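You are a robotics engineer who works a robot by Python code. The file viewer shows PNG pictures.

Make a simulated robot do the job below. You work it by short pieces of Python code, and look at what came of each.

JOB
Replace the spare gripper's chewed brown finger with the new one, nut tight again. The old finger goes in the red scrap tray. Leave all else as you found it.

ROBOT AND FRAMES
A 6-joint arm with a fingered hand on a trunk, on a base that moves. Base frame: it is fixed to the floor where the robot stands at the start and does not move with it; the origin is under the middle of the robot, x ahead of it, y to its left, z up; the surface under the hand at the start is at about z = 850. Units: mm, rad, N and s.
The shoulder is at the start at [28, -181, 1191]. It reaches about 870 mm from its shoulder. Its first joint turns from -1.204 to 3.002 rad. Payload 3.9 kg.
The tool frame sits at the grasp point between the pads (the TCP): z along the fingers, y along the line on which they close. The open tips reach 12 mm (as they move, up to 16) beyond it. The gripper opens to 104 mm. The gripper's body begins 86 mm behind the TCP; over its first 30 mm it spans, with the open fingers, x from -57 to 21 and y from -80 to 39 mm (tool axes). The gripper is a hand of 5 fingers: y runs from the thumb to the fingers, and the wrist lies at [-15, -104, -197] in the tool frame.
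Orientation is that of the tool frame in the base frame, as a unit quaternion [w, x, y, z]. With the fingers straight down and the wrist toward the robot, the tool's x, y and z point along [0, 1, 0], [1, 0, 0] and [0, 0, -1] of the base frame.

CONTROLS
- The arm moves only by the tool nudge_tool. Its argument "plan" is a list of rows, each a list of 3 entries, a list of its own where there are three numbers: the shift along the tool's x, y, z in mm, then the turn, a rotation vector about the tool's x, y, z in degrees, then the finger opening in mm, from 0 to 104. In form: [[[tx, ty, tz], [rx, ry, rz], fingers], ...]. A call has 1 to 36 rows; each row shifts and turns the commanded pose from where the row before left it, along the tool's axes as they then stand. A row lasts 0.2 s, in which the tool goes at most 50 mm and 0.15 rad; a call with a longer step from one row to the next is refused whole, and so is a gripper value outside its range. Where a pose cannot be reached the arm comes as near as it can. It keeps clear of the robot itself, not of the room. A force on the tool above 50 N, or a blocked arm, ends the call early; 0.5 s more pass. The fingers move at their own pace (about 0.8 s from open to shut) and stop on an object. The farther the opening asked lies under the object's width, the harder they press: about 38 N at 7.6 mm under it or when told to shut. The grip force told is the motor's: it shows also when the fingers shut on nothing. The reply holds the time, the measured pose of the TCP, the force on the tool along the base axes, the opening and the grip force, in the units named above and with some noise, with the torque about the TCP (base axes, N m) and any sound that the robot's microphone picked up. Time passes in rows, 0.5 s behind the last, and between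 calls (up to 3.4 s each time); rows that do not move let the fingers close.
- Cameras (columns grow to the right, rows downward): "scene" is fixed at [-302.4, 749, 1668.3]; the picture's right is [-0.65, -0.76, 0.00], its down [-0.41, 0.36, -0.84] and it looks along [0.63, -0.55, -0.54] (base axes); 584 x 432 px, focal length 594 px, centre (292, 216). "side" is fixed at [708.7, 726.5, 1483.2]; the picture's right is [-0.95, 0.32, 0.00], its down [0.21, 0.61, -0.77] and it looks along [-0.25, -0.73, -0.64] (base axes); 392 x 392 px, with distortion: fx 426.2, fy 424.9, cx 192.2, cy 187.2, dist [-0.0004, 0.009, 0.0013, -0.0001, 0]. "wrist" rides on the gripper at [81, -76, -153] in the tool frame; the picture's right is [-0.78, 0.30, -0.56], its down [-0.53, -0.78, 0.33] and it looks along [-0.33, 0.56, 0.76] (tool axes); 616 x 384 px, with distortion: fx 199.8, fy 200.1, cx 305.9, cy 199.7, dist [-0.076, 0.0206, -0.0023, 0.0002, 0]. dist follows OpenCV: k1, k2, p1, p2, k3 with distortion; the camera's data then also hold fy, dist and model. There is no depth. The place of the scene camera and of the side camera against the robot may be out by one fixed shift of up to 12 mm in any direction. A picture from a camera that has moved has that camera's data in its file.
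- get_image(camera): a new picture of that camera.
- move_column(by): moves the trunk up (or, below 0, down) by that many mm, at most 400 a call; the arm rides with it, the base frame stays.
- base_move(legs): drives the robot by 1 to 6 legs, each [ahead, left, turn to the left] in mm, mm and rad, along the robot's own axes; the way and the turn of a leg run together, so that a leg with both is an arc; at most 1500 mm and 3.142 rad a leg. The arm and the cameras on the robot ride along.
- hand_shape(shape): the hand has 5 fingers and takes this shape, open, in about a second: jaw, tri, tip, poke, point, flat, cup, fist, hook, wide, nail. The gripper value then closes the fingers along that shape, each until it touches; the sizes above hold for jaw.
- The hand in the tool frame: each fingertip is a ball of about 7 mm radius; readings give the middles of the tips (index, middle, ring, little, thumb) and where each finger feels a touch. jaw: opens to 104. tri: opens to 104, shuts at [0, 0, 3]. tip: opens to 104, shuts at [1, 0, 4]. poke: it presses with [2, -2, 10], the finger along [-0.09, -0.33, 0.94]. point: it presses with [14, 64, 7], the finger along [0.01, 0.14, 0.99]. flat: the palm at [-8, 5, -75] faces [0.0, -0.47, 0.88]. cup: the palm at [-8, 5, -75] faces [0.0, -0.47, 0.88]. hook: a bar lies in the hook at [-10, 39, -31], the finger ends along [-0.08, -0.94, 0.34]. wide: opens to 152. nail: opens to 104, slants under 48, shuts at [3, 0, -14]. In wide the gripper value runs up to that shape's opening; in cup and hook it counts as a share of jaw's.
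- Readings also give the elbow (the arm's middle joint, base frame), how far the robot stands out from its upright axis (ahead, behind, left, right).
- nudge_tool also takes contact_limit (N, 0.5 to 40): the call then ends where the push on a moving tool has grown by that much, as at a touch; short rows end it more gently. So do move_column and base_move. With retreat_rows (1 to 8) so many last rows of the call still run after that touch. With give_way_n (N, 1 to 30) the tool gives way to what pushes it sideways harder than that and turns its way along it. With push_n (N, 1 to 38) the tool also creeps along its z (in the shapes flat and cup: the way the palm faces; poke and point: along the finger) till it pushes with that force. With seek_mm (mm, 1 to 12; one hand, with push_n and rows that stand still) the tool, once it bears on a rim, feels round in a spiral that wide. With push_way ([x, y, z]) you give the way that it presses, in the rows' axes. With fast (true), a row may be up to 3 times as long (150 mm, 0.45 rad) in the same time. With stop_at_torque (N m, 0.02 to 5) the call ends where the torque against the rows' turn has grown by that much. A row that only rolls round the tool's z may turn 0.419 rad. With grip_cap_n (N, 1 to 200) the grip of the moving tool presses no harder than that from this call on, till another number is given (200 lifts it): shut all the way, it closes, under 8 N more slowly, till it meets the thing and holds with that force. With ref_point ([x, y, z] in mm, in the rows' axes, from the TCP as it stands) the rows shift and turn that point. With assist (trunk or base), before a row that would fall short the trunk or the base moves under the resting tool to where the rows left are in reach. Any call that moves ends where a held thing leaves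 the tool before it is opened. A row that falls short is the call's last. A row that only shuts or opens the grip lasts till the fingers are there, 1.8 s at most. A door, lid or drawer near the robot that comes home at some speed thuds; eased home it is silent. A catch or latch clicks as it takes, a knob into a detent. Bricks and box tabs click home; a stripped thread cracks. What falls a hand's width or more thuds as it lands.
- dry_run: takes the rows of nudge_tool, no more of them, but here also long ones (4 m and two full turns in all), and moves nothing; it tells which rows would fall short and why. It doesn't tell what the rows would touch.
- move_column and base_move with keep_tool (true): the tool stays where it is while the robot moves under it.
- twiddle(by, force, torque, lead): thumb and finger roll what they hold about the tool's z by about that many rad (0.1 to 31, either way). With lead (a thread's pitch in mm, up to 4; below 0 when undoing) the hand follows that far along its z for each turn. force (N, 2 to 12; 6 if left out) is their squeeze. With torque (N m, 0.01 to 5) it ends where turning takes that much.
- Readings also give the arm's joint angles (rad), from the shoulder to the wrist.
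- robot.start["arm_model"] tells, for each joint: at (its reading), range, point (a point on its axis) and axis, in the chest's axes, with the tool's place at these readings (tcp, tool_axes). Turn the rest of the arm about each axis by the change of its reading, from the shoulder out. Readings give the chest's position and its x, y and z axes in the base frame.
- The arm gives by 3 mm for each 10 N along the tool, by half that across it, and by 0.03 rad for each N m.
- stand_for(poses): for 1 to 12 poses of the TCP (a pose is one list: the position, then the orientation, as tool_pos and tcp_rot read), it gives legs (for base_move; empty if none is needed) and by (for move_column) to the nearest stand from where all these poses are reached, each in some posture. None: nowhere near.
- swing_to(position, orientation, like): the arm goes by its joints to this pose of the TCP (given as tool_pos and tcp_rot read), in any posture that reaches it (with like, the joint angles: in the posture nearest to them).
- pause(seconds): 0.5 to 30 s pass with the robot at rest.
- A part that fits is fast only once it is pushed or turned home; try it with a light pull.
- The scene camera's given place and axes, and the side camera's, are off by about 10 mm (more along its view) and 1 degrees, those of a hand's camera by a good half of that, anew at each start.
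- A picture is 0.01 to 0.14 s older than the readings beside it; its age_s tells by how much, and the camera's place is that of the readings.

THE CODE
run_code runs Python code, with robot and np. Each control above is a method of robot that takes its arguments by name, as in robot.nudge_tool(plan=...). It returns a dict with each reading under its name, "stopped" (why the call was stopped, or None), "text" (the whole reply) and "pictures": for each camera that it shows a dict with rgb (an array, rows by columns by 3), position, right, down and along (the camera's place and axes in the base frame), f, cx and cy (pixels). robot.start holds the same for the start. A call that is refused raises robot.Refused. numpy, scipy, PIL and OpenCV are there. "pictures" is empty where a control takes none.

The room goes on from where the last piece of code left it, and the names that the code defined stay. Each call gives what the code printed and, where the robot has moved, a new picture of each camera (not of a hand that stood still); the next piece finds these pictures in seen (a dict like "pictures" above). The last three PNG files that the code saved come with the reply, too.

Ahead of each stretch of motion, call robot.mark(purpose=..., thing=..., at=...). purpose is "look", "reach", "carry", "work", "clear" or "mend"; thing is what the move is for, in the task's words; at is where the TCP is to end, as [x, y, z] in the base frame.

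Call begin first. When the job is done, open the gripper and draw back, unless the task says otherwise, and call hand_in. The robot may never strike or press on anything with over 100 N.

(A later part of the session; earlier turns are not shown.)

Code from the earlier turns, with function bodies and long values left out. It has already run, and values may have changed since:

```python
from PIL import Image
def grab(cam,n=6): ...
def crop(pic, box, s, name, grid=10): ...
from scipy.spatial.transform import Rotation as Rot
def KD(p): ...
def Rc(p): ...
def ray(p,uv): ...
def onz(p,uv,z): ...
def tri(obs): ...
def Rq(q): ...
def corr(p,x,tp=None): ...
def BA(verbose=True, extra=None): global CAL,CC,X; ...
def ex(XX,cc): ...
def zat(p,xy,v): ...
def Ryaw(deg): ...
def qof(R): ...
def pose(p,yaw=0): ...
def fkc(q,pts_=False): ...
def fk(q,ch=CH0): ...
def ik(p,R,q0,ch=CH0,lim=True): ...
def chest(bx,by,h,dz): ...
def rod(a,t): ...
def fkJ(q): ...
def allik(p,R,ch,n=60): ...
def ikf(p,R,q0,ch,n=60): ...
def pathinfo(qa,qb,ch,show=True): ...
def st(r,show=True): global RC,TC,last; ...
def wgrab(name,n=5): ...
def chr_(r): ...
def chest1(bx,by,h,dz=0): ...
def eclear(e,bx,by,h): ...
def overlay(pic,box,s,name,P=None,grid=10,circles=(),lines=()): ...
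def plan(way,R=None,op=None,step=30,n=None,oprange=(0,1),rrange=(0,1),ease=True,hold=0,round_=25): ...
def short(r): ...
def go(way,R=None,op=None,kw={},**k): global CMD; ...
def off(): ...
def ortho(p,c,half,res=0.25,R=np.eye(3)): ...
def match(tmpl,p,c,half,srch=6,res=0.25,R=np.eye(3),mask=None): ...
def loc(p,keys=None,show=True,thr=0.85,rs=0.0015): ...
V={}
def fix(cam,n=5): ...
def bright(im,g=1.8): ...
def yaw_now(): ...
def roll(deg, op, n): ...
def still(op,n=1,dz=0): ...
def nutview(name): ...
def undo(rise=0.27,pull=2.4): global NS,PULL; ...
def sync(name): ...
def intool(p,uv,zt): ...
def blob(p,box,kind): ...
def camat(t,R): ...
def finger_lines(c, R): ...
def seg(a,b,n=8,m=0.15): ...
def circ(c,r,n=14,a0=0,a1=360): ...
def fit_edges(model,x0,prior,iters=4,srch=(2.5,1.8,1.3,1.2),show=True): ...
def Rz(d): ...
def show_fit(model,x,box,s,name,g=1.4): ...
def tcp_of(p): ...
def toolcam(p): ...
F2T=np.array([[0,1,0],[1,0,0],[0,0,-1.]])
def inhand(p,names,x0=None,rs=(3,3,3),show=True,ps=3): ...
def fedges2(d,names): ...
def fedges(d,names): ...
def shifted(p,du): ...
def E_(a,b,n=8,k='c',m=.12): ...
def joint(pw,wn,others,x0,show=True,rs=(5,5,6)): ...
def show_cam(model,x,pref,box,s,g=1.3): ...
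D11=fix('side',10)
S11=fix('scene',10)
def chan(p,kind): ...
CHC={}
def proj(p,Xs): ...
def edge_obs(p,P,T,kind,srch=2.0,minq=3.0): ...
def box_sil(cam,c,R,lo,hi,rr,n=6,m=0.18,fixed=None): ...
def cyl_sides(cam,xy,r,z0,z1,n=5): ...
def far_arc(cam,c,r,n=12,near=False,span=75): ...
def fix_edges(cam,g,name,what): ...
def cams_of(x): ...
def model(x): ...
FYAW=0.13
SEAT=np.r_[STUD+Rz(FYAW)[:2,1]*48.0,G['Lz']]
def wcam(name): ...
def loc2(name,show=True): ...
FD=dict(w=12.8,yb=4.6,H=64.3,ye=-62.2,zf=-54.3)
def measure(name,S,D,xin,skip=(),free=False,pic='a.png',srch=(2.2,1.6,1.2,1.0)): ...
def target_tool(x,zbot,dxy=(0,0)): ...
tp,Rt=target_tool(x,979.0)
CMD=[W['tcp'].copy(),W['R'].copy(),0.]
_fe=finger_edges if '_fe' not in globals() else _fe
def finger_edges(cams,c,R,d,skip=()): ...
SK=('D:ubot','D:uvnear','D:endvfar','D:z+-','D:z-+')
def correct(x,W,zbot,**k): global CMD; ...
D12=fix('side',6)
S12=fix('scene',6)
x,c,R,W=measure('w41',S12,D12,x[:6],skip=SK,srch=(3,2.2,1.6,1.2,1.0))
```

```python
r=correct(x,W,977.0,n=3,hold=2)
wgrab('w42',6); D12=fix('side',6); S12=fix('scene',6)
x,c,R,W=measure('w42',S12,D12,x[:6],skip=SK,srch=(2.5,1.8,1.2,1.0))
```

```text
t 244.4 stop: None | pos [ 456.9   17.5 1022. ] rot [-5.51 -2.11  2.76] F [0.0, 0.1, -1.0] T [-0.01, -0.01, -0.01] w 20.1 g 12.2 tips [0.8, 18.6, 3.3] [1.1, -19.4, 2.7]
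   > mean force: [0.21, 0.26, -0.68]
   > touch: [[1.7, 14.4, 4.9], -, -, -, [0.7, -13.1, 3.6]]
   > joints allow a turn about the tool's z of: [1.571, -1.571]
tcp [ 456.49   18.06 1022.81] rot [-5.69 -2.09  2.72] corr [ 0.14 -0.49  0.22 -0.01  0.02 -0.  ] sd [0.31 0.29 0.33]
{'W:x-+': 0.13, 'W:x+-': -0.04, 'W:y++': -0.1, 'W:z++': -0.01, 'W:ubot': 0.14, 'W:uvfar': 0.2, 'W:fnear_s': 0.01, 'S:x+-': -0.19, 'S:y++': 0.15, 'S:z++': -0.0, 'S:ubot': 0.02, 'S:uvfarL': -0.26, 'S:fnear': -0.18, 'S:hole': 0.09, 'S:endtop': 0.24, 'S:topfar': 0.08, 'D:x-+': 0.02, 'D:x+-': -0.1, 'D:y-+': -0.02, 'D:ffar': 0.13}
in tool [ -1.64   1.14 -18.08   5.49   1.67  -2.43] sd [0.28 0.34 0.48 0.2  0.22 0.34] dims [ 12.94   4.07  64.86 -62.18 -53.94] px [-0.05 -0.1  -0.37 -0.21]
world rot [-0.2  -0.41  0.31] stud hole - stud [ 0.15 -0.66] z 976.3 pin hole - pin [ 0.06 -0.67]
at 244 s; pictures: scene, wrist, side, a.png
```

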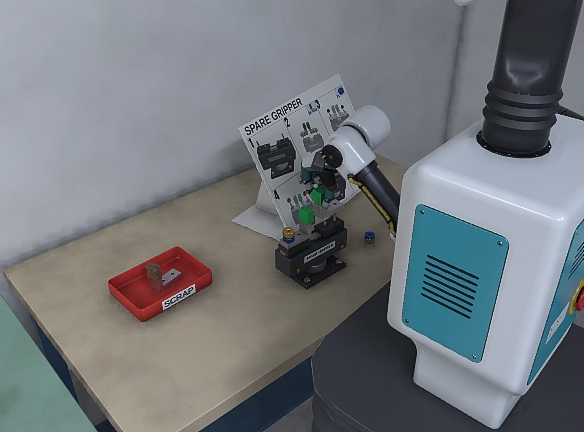

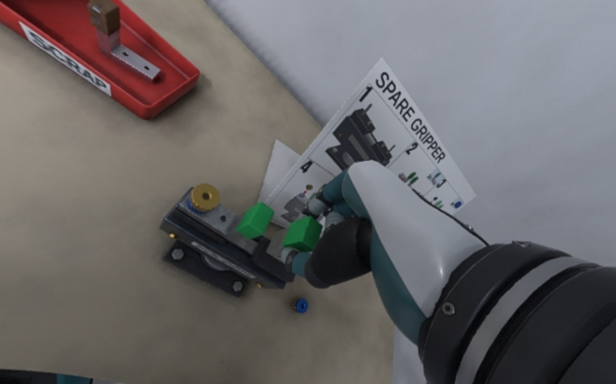

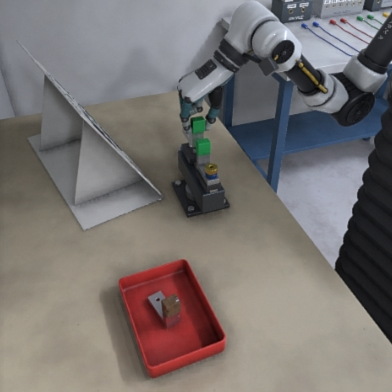

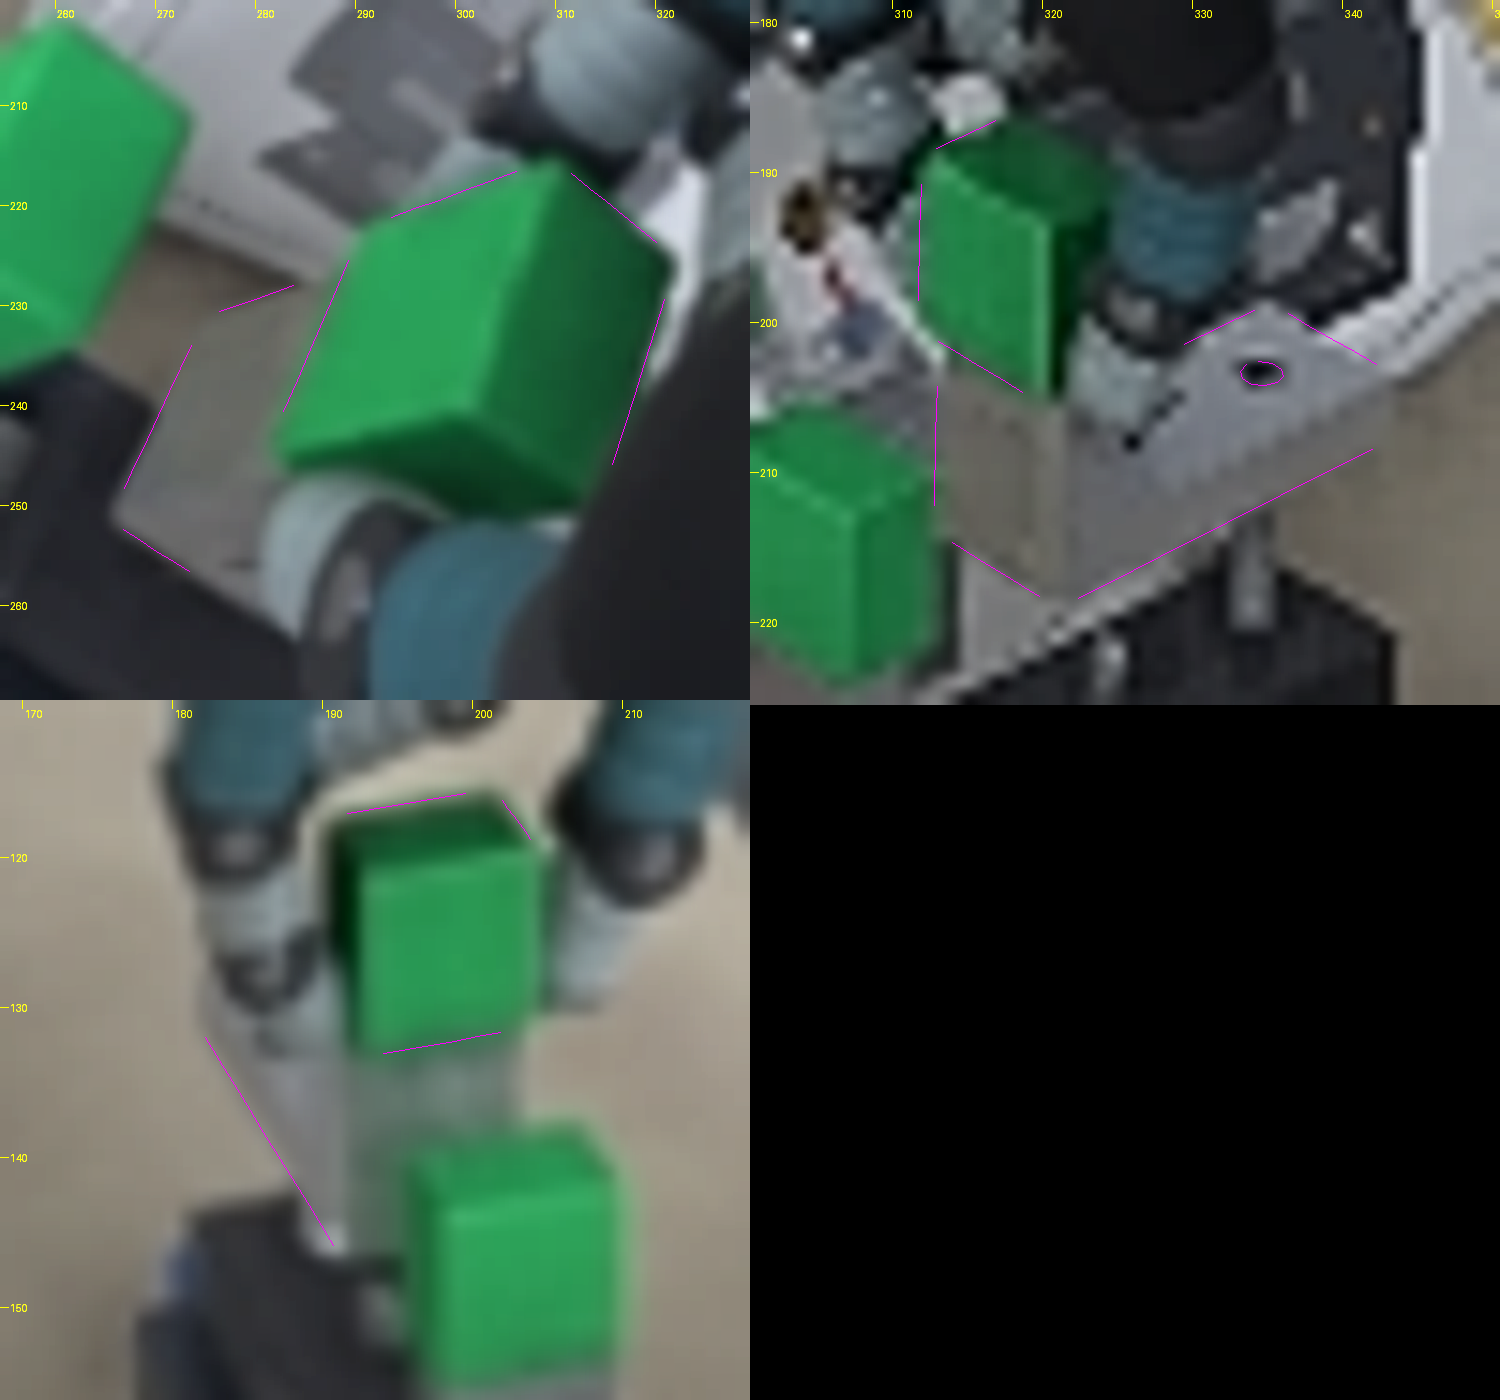

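```python
robot.mark(purpose='work',thing='new finger',at=[456.5,18.7,991])
tp,Rt=target_tool(x,976.3); CMD=[W['tcp'].copy(),W['R'].copy(),0.]
r=go([tp+[0,0.2,-1.2],tp+[0,0.3,-8]],R=Rt,n=6,ease=False,rrange=(0,0.3),round_=0.5,hold=2,kw=dict(contact_limit=2.0))
wgrab('w43',6); D12=fix('side',6); S12=fix('scene',6)
x,c,R,W=measure('w43',S12,D12,x[:6],skip=SK,srch=(2.5,1.8,1.2,1.0))
```

```text
t 246.2 stop: None | pos [ 458.1   19.9 1015.1] rot [-5.11 -1.7   2.76] F [-0.3, -0.1, -1.2] T [0.0, 0.01, -0.02] w 20.4 g 12.3 tips [0.1, 16.6, 4.2] [-0.1, -18.5, 2.5]
   > mean force: [-0.11, 0.5, -0.9]
   > touch: [[0.1, 12.4, 4.0], -, -, -, [0.0, -13.8, 3.2]]
   > joints allow a turn about the tool's z of: [1.571, -1.571]
tcp [ 457.3    19.88 1015.09] rot [-5.26 -1.54  2.69] corr [-1.39 -0.34 -0.42  0.02  0.04 -0.03] sd [0.33 0.29 0.31]
{'W:x-+': 0.26, 'W:x+-': -0.08, 'W:y++': -0.16, 'W:z++': -0.05, 'W:ubot': 0.15, 'W:uvfar': 0.12, 'W:fnear_s': -0.0, 'S:x+-': -0.11, 'S:y++': 0.16, 'S:z++': -0.07, 'S:ubot': 0.14, 'S:uvfarL': 0.06, 'S:fnear': -0.04, 'S:hole': 0.01, 'S:endtop': -0.05, 'S:topfar': 0.14, 'D:x-+': 0.06, 'D:x+-': -0.13, 'D:y-+': -0.01, 'D:ffar': 0.02}
in tool [ -1.91   1.26 -18.03   3.98   2.16  -1.39] sd [0.26 0.32 0.45 0.19 0.22 0.32] dims [ 12.91   4.07  64.85 -62.2  -53.94] px [ 0.13 -0.1  -0.17 -0.22]
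world rot [-1.31  0.64  1.25] stud hole - stud [ 0.89 -0.49] z 969.5 pin hole - pin [ 0.34 -0.5 ]
at 246 s; pictures: scene, wrist, side, a.png
```

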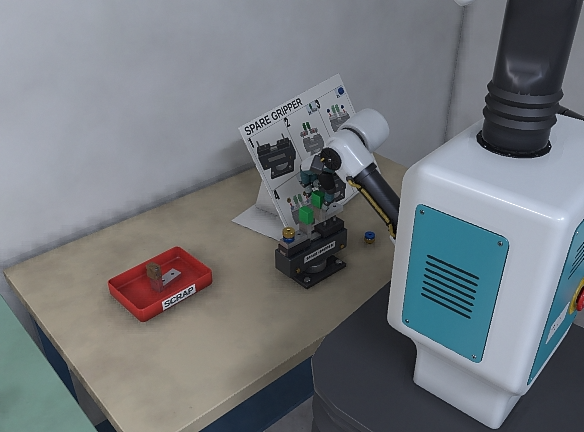

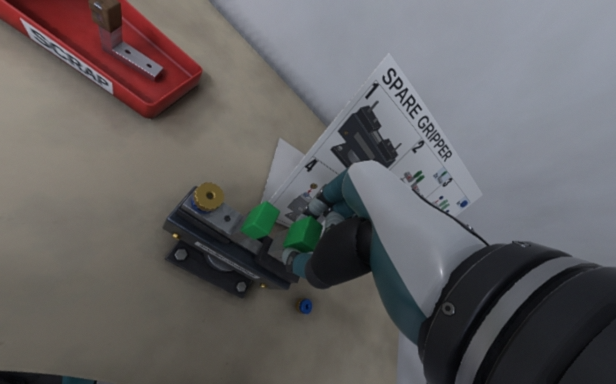

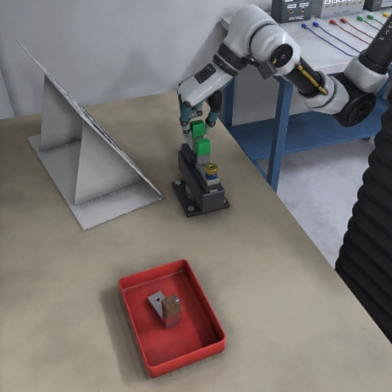

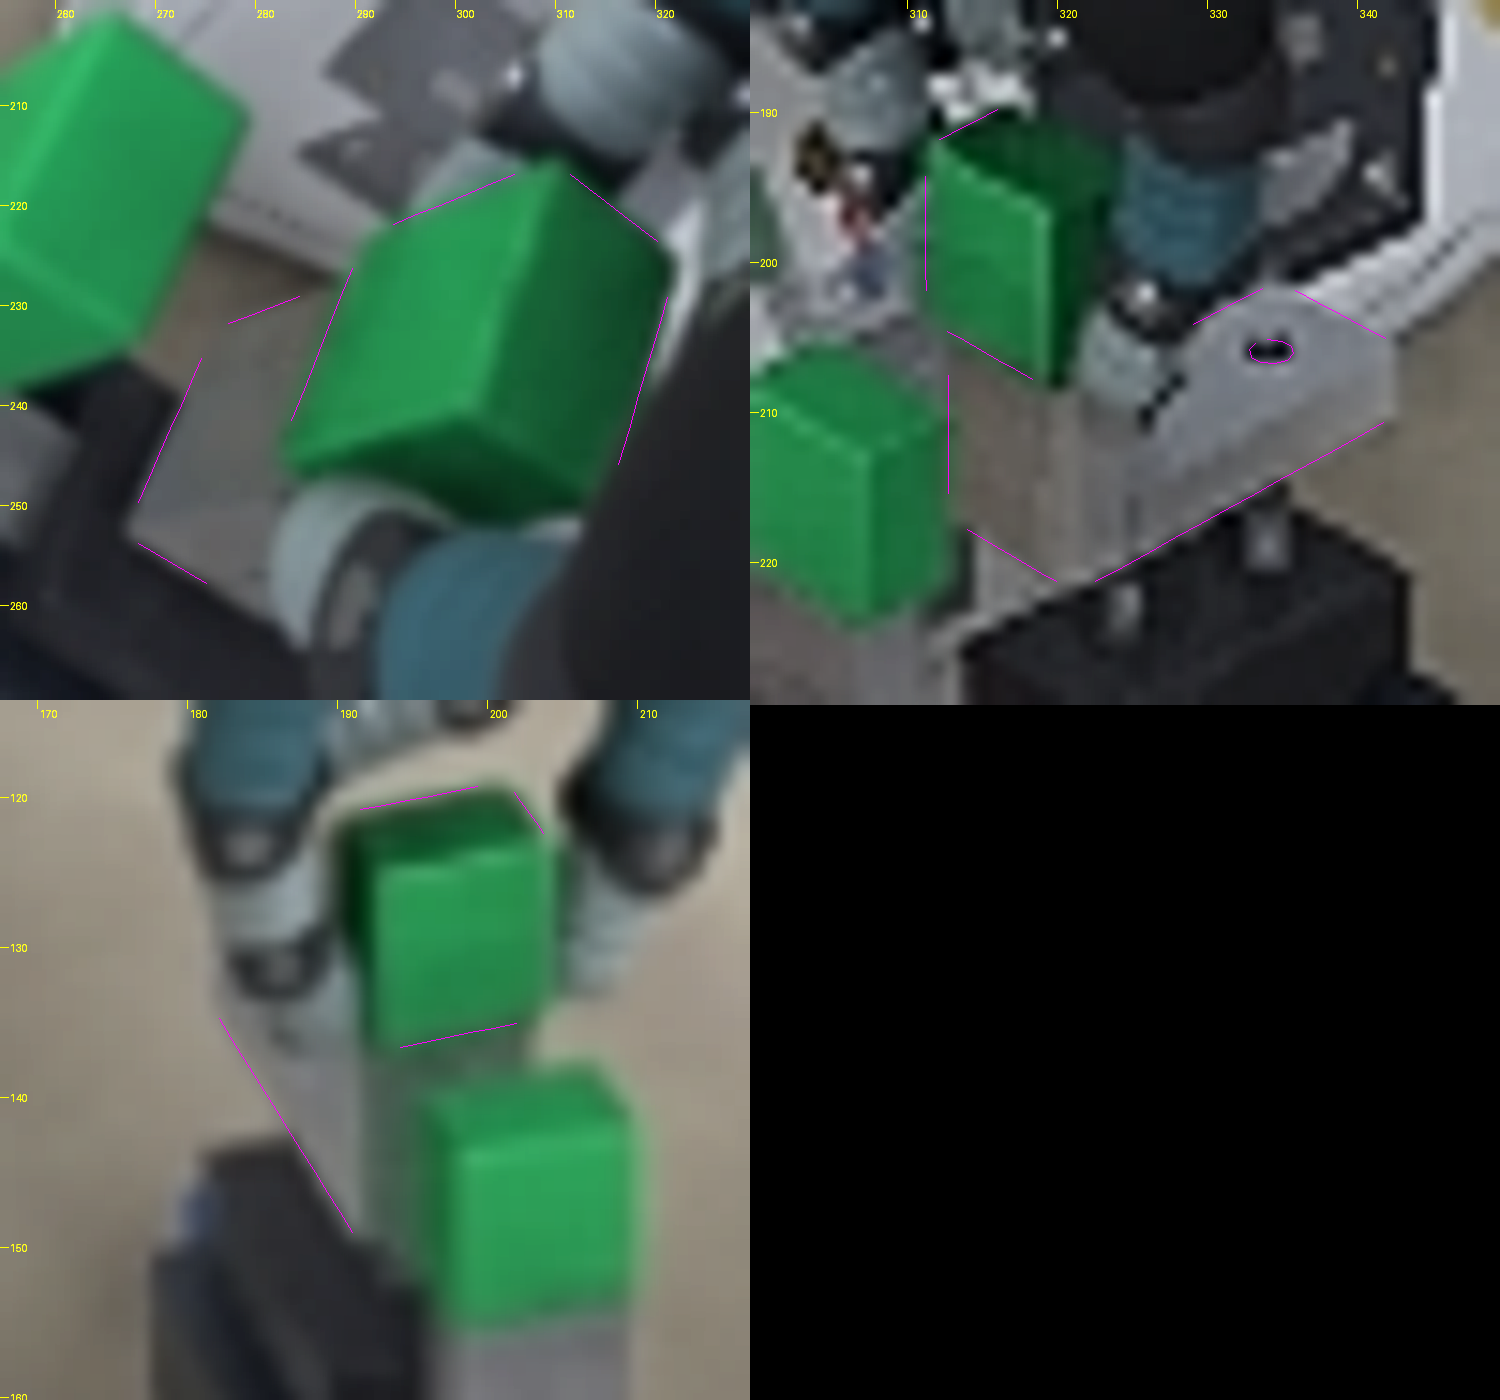

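```python
tp,Rt=target_tool(x,969.0,dxy=(0.2,-0.3)); CMD=[W['tcp'].copy(),W['R'].copy(),0.]; print(tp)
r=go([tp,tp+[0,0,-12.5]],R=Rt,n=8,ease=False,rrange=(0,0.25),round_=0.5,hold=2,kw=dict(contact_limit=2.5))
wgrab('w44',6); D12=fix('side',6); S12=fix('scene',6)
SK2=SK+('D:x+-','S:uvfarL')
x,c,R,W=measure('w44',S12,D12,x[:6],skip=SK2,srch=(2.5,1.8,1.2,1.0))
```

```text
[ 457.06   19.04 1015.44]
t 248.4 stop: None | pos [ 456.    18.5 1004.2] rot [-4.13 -2.19  1.38] F [0.4, 0.4, -0.5] T [0.03, -0.02, -0.01] w 20.4 g 11.8 tips [0.1, 16.6, 4.2] [-0.1, -18.5, 2.5]
   > mean force: [-0.35, 0.32, -1.43]
   > touch: [[0.0, 12.4, 4.6], -, -, -, [0.1, -13.8, 2.9]]
   > joints allow a turn about the tool's z of: [1.571, -1.571]
tcp [ 456.68   18.71 1003.2 ] rot [-4.3  -2.22  1.46] corr [-0.53  0.88 -0.   -0.    0.02  0.  ] sd [0.28 0.27 0.28]
{'W:x-+': 0.22, 'W:x+-': -0.09, 'W:y++': -0.08, 'W:z++': -0.11, 'W:ubot': 0.11, 'W:uvfar': -0.06, 'W:fnear_s': 0.02, 'S:x+-': -0.25, 'S:y++': 0.07, 'S:z++': 0.16, 'S:ubot': 0.01, 'S:fnear': -0.1, 'S:hole': 0.27, 'S:endtop': 0.03, 'S:topfar': -0.1, 'D:x-+': -0.04, 'D:y-+': 0.04, 'D:ffar': 0.04}
in tool [ -2.65   1.23 -18.31   5.05   2.1   -0.04] sd [0.23 0.29 0.41 0.2  0.22 0.37] dims [ 12.97   4.08  65.06 -62.2  -53.93] px [ 0.09 -0.12 -0.1  -0.1 ]
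world rot [ 0.73 -0.06  1.44] stud hole - stud [ 0.93 -0.4 ] z 956.0 pin hole - pin [ 0.29 -0.41]
at 248 s; pictures: scene, wrist, side, a.png
```

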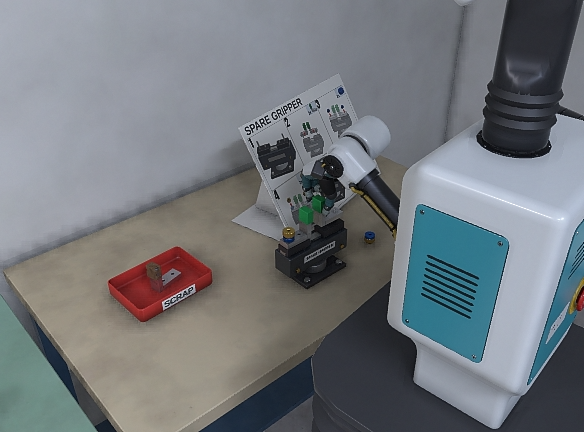

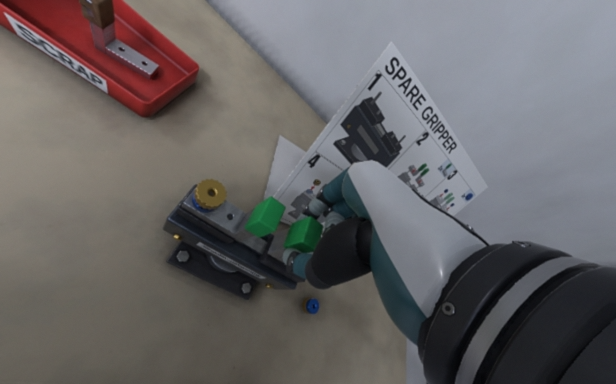

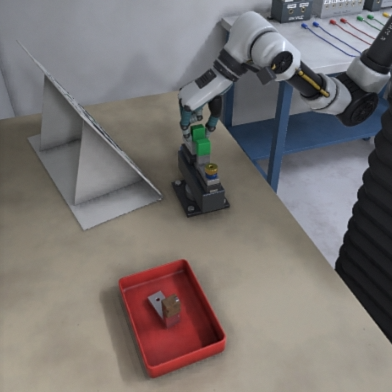

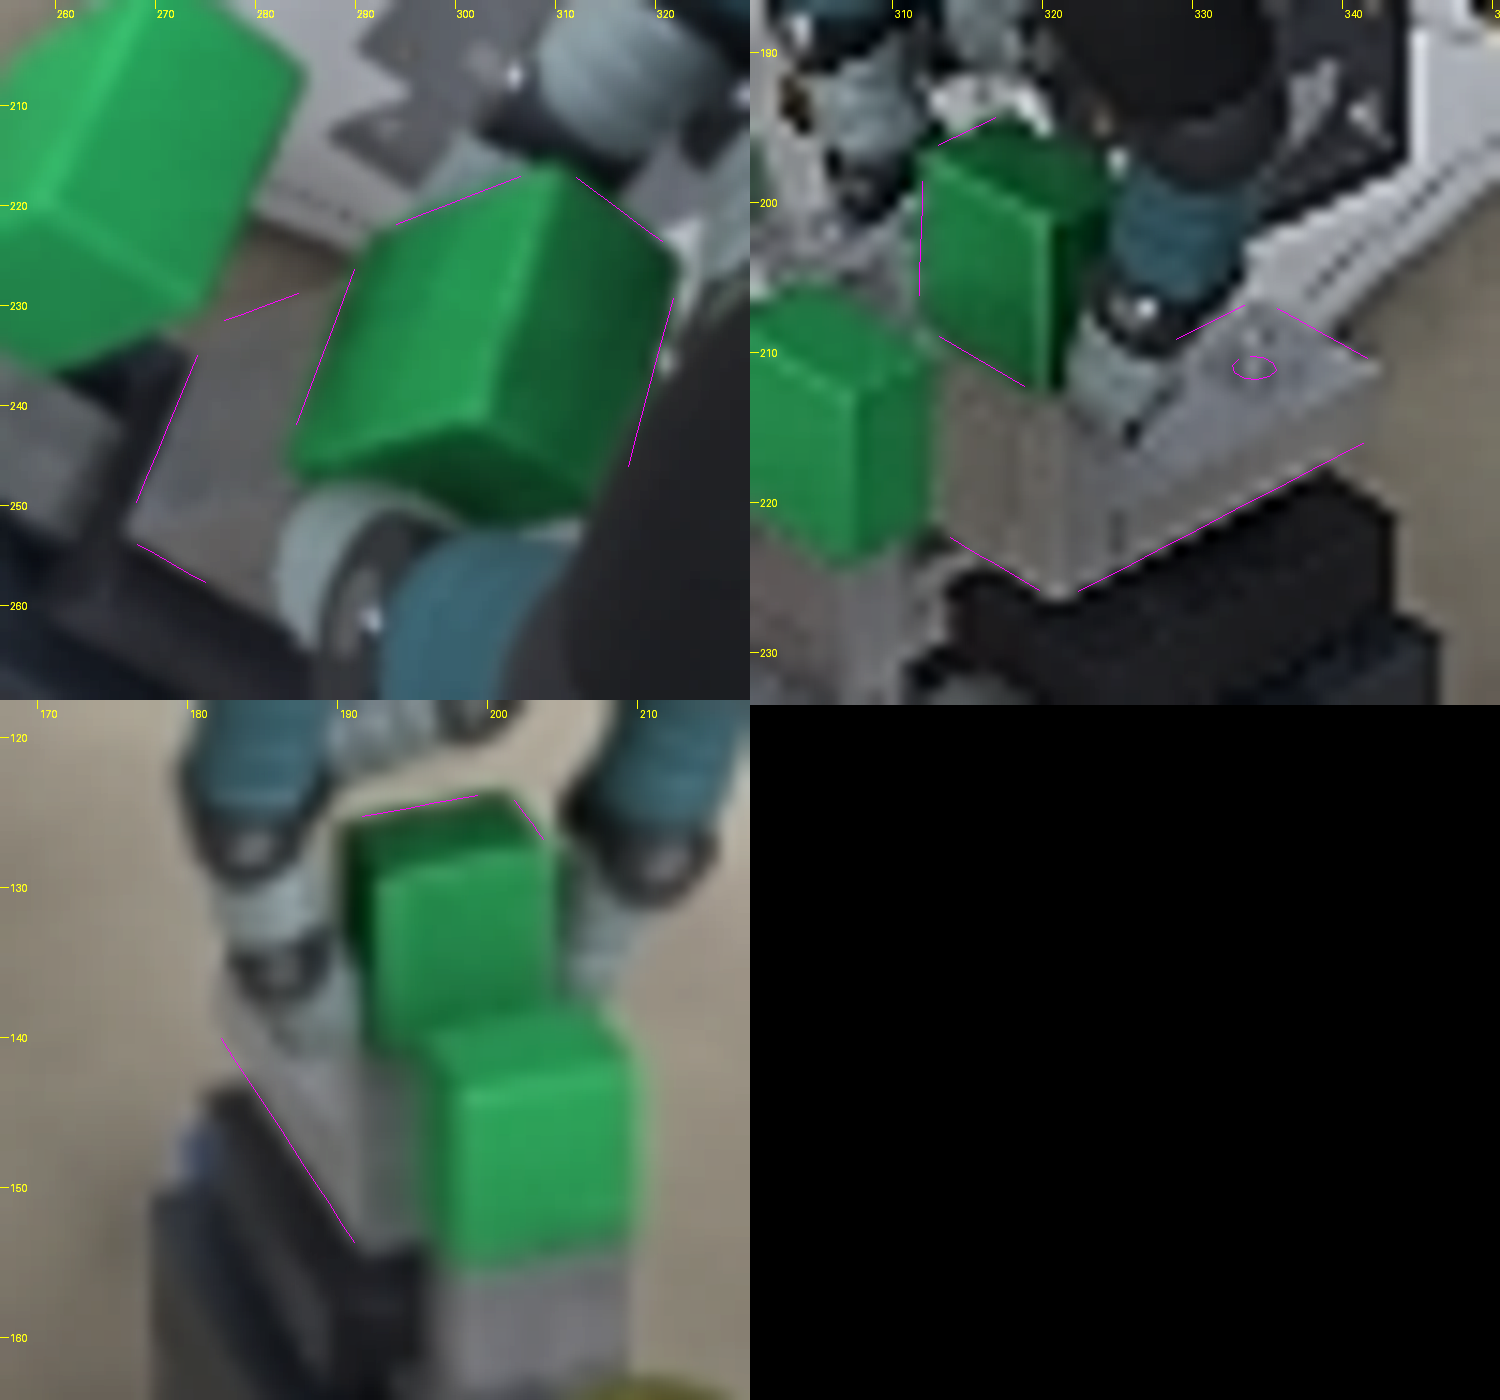

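```python
r=go([CMD[0]+[0.2,0,-15]],n=10,ease=False,hold=2,kw=dict(contact_limit=5))
wgrab('w45',6); D12=fix('side',6); S12=fix('scene',6)
x,c,R,W=measure('w45',S12,D12,x[:6],skip=SK2+('S:hole',),srch=(2.5,1.8,1.2,1.0)); print('pad top',c,'seat',SEAT)
```

```text
t 251.0 stop: None | pos [457.4  17.2 990.4] rot [-4.21 -2.27  1.38] F [0.2, 1.6, 2.4] T [0.02, 0.03, 0.0] w 21.9 g 12.2 tips [0.1, 16.6, 4.2] [-0.1, -18.5, 2.5]
   > mean force: [0.21, 0.37, 2.45]
   > touch: [[-0.3, 13.7, 3.9], -, -, -, [-0.5, -13.2, 2.4]]
   > joints allow a turn about the tool's z of: [1.745, -1.745]
tcp [457.11  18.57 990.28] rot [-4.3  -2.34  1.47] corr [-0.91 -0.29  0.6  -0.04  0.06  0.04] sd [0.33 0.28 0.27]
{'W:x-+': 0.06, 'W:x+-': -0.05, 'W:y++': -0.05, 'W:z++': -0.09, 'W:ubot': -0.04, 'W:uvfar': -1.32, 'W:fnear_s': -0.07, 'S:x+-': -0.21, 'S:y++': 0.28, 'S:z++': 0.01, 'S:ubot': 0.12, 'S:fnear': 0.03, 'S:endtop': 0.04, 'S:topfar': 0.22, 'D:x-+': -0.04, 'D:y-+': -0.11, 'D:ffar': -0.03}
in tool [ -1.91   1.42 -18.81   4.42   2.58  -0.64] sd [0.24 0.3  0.41 0.21 0.25 0.35] dims [ 13.08   4.11  64.6  -62.2  -53.98] px [ 0.26  0.08 -0.01 -0.13]
world rot [0.1  0.27 0.81] stud hole - stud [ 0.59 -0.48] z 944.5 pin hole - pin [ 0.26 -0.49]
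pad top [ 457.79   18.1  1009.22] seat [ 457.47   18.71 1009.55]
at 251 s; pictures: scene, wrist, side, a.png
```

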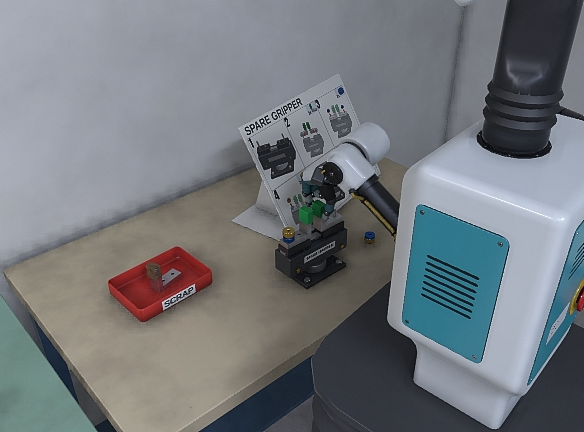

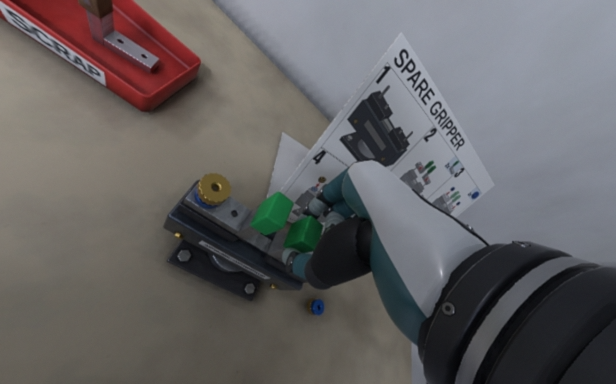

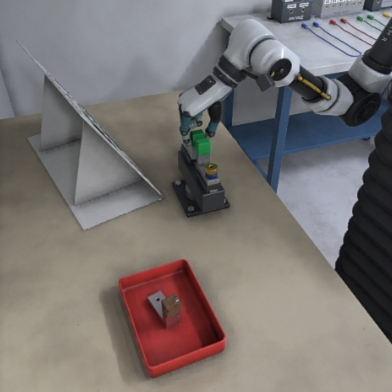

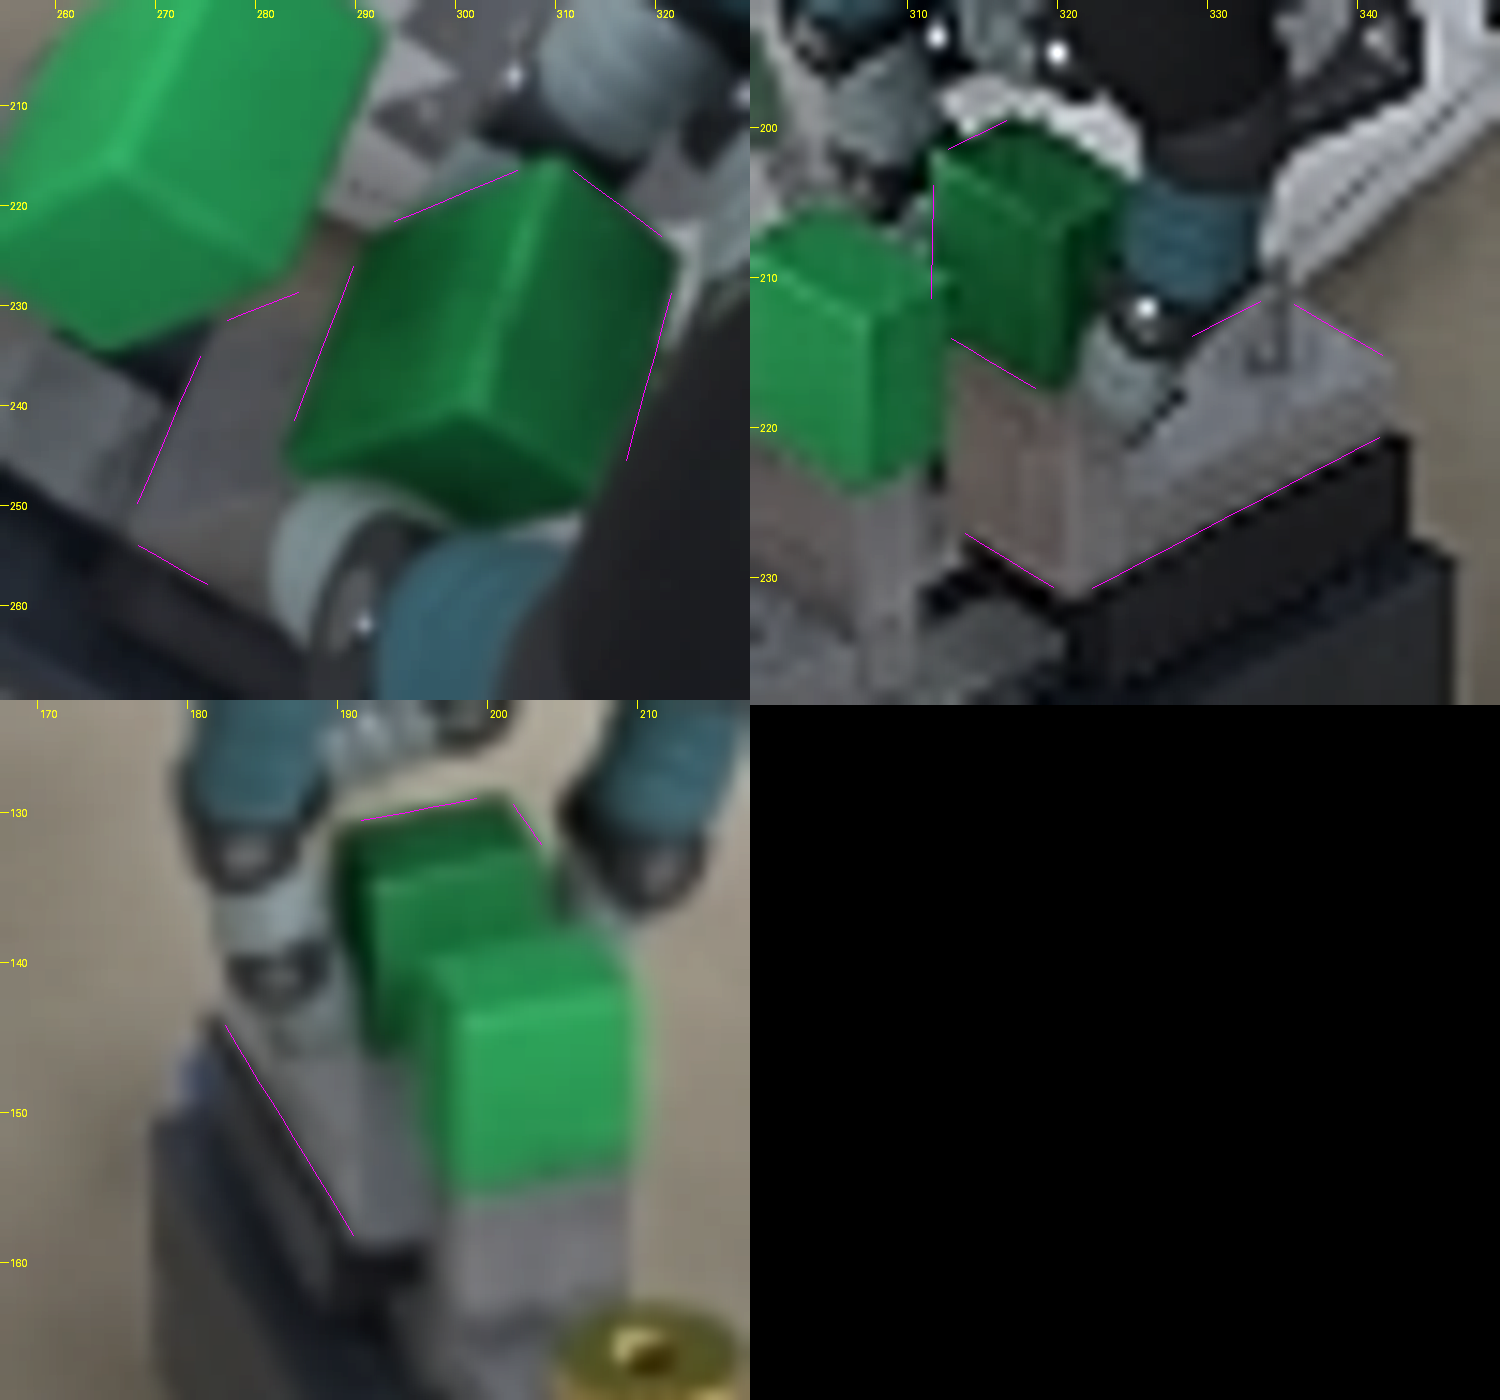

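```python
robot.mark(purpose='clear',thing='new finger',at=[457,18,1035])
r=go([CMD[0]+[0,0,1.2]],op=40,oprange=None,n=1,hold=1)
CMD[0]=np.array([457.1,18.5,990.2])
robot.mark(purpose='reach',thing='blue washer',at=[439,-130,872])
r=go([[457.1,18.5,1042],[441,-125,1030],[439,-130,892]],R=Ryaw(0),op=36,oprange=(0.3,0.8),rrange=(0.1,0.6),step=34,round_=28)
wgrab('w46',6); w=tcp_of(wcam('w46')); V['w46']=w; print(w['tcp'])
def fit_disc(p,c0,r,h,kind,ps=(3,3,1.0),near=True,show=True,skip_right=False):
    """upright disc in the tool frame: c0 = middle of its top; returns the middle in the tool frame"""
    q=toolcam(p); q2=dict(q); F=np.diag([1,-1,-1.])     # flipped copy so that z is up
    q2['position']=F@q['position']; q2['right'],q2['down'],q2['along']=[F@q[k] for k in('right','down','along')]
    def model(x):
        c=F@x[:3]; out=[(q2,*far_arc(q2,c,x[3],14,span=70),kind,'far')]
        if near: out.append((q2,*far_arc(q2,c-[0,0,h],x[3],12,near=True,span=55),kind,'near'))
        return out
    x0=np.r_[c0,r]
    x,sd,O=fit_edges(model,x0,lambda x:(x-x0)/np.r_[ps,0.3],show=show)
    print('disc in tool',x,'sd',sd); return x,model
def chan(p,kind):
    key='_ch'+kind
    cache=CHC.setdefault(id(p['rgb']),{'keep':p['rgb']})
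    if key not in cache:
        from scipy.ndimage import spline_filter
        im=p['rgb'].astype(np.float64)
        I={'g':(im[...,1]-(im[...,0]+im[...,2])/2)[...,None],'y':((im[...,0]+im[...,1])/2-im[...,2])[...,None],'b':(im[...,2]-(im[...,0]+im[...,1])/2)[...,None],'c':im}[kind]
        cache[key]=[spline_filter(I[...,k],3,mode='nearest') for k in range(I.shape[2])]
    return cache[key]
xw,mdl=fit_disc(w,w['R'].T@(np.array([439,-129.6,871.3])-w['tcp']),11.6,7.5,'b')
show_fit(mdl,xw,(255,205,325,275),12,'a.png',1.6)
print('world',w['tcp']+w['R']@xw[:3])
crop(fix('scene',4),(275,190,385,275),10,'b.png')
```

```text
t 251.9 stop: None | pos [456.9  17.1 989.8] rot [-4.13 -2.19  1.38] F [0.3, 0.2, 0.5] T [-0.01, -0.03, 0.01] w 36.8 g 0.1 tips [-0.2, 27.2, 3.8] [-0.1, -27.6, 3.1]
   > joints allow a turn about the tool's z of: [1.745, -1.745]
t 255.5 stop: None | pos [ 437.8 -131.2  891. ] rot [-0.08  0.08  0.16] F [-0.7, 0.2, 0.4] T [-0.01, -0.01, -0.01] w 36.2 g 0.1 tips [0.3, 25.8, 4.1] [0.1, -25.5, 3.3]
   > joints allow a turn about the tool's z of: [2.269, -2.618]
[ 437.33 -130.25  890.89]
{'far': -0.02, 'near': 0.03}
disc in tool [ 0.67  1.09 19.7  11.42] sd [0.43 0.42 0.97 0.1 ]
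world [ 438.44 -129.63  871.18]
at 255 s; pictures: scene, wrist, side, a.png, b.png
```

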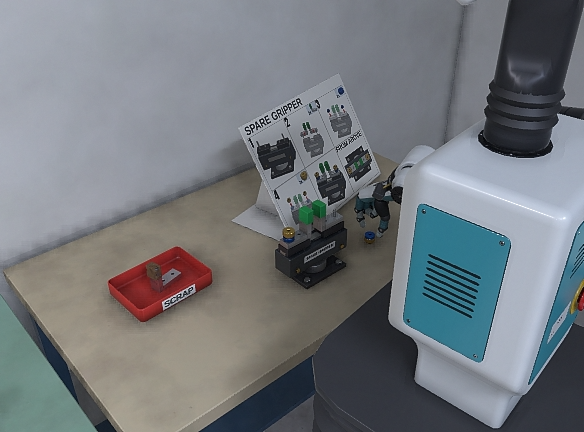

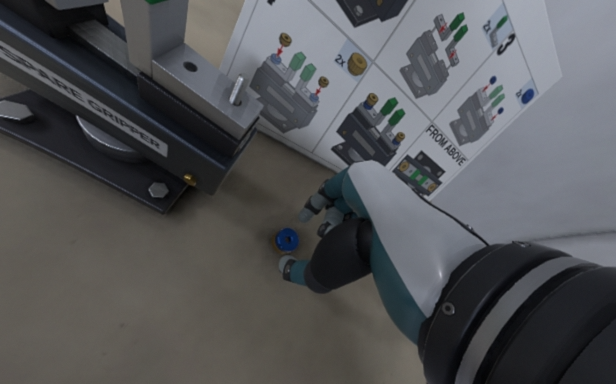

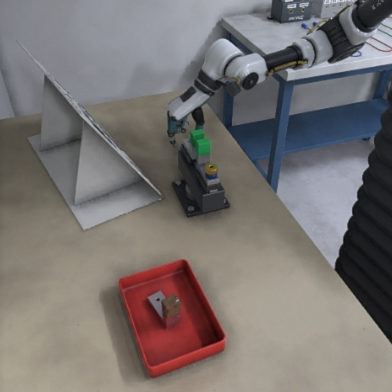

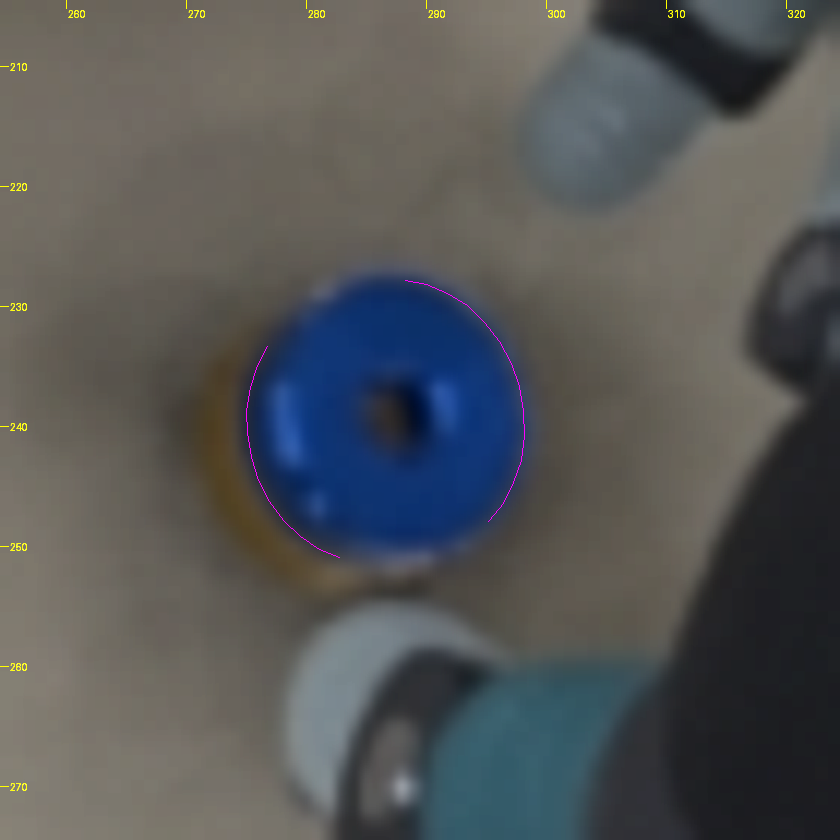

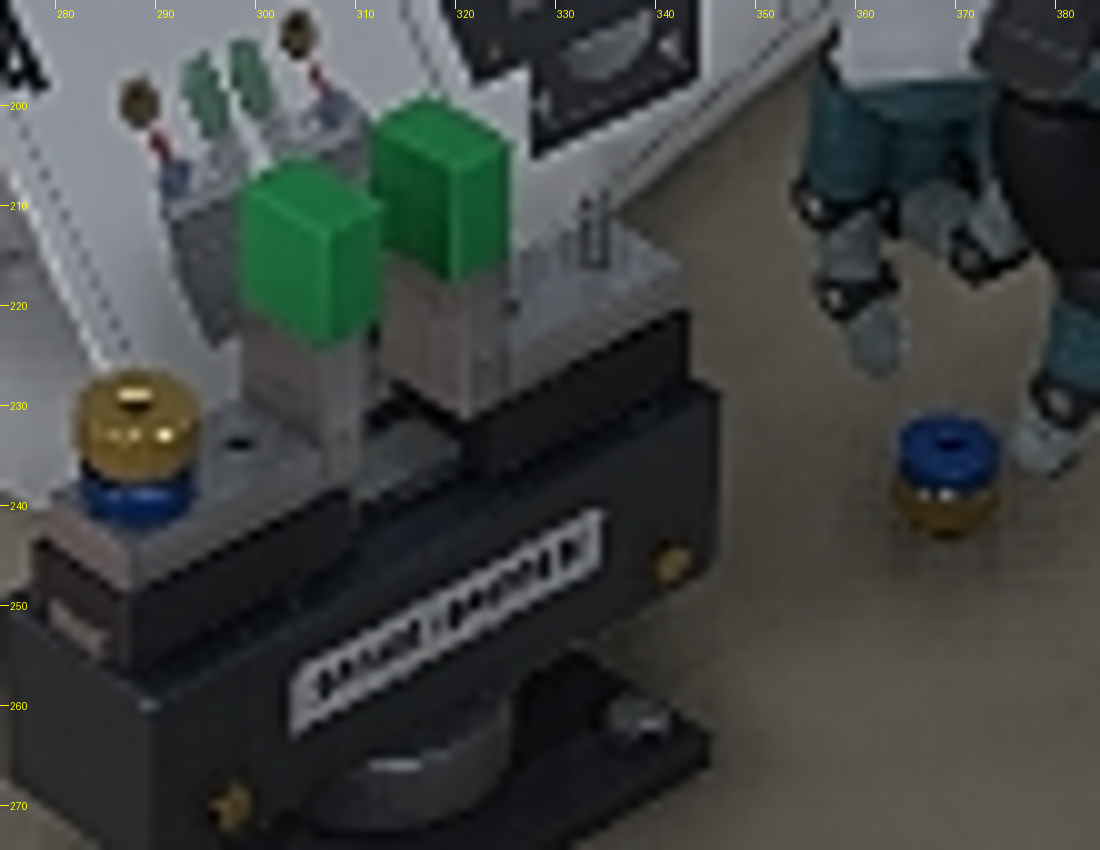

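```python
CMD[0]=np.array([437.5,-130.4,891.0]); CMD[1]=w['R'].copy()
r=go([CMD[0]+w['R']@np.array([0.67-0.2,1.09-0.3,0])+[0,0,-18.2]],R=Ryaw(0),step=8,op=32)
wgrab('w47',6); w=tcp_of(wcam('w47')); V['w47']=w; print(w['tcp'])
w25=tcp_of(wcam('w25')); print(w25['tcp']); xo,_=fit_disc(w25,[2.6,0.3,2.1],11.45,7.5,'b',ps=(3,3,0.3))
xw,mdl=fit_disc(w,[0.3,0.3,2.1+w['tcp'][2]-w25['tcp'][2]],11.45,7.5,'b',ps=(3,3,0.3))
im=Image.new('RGB',(1440,720)); im.paste(show_fit(mdl,xw,(265,205,325,265),12,None,1.6),(0,0)); im.paste(bright(crop(fix('scene',5),(352,217,388,253),20,None),1.4),(720,0)); im.save('a.png')
```

```text
t 256.9 stop: None | pos [ 440.3 -130.9  873.3] rot [-0.08  0.08  0.16] F [0.2, 0.1, -0.5] T [0.0, -0.01, -0.01] w 30.0 g 0.2 tips [-0.8, 23.7, 4.0] [-0.1, -23.6, 3.4]
   > joints allow a turn about the tool's z of: [2.618, -2.094]
[ 438.75 -129.34  872.39]
[ 438.39 -132.9   873.09]
{'far': -0.02, 'near': 0.06}
disc in tool [ 2.63 -0.64  2.1  11.44] sd [0.17 0.16 0.3  0.07]
{'far': -0.01, 'near': 0.03}
disc in tool [ 0.11 -0.95  1.41 11.37] sd [0.17 0.16 0.3  0.07]
at 257 s; pictures: scene, wrist, side, a.png
```

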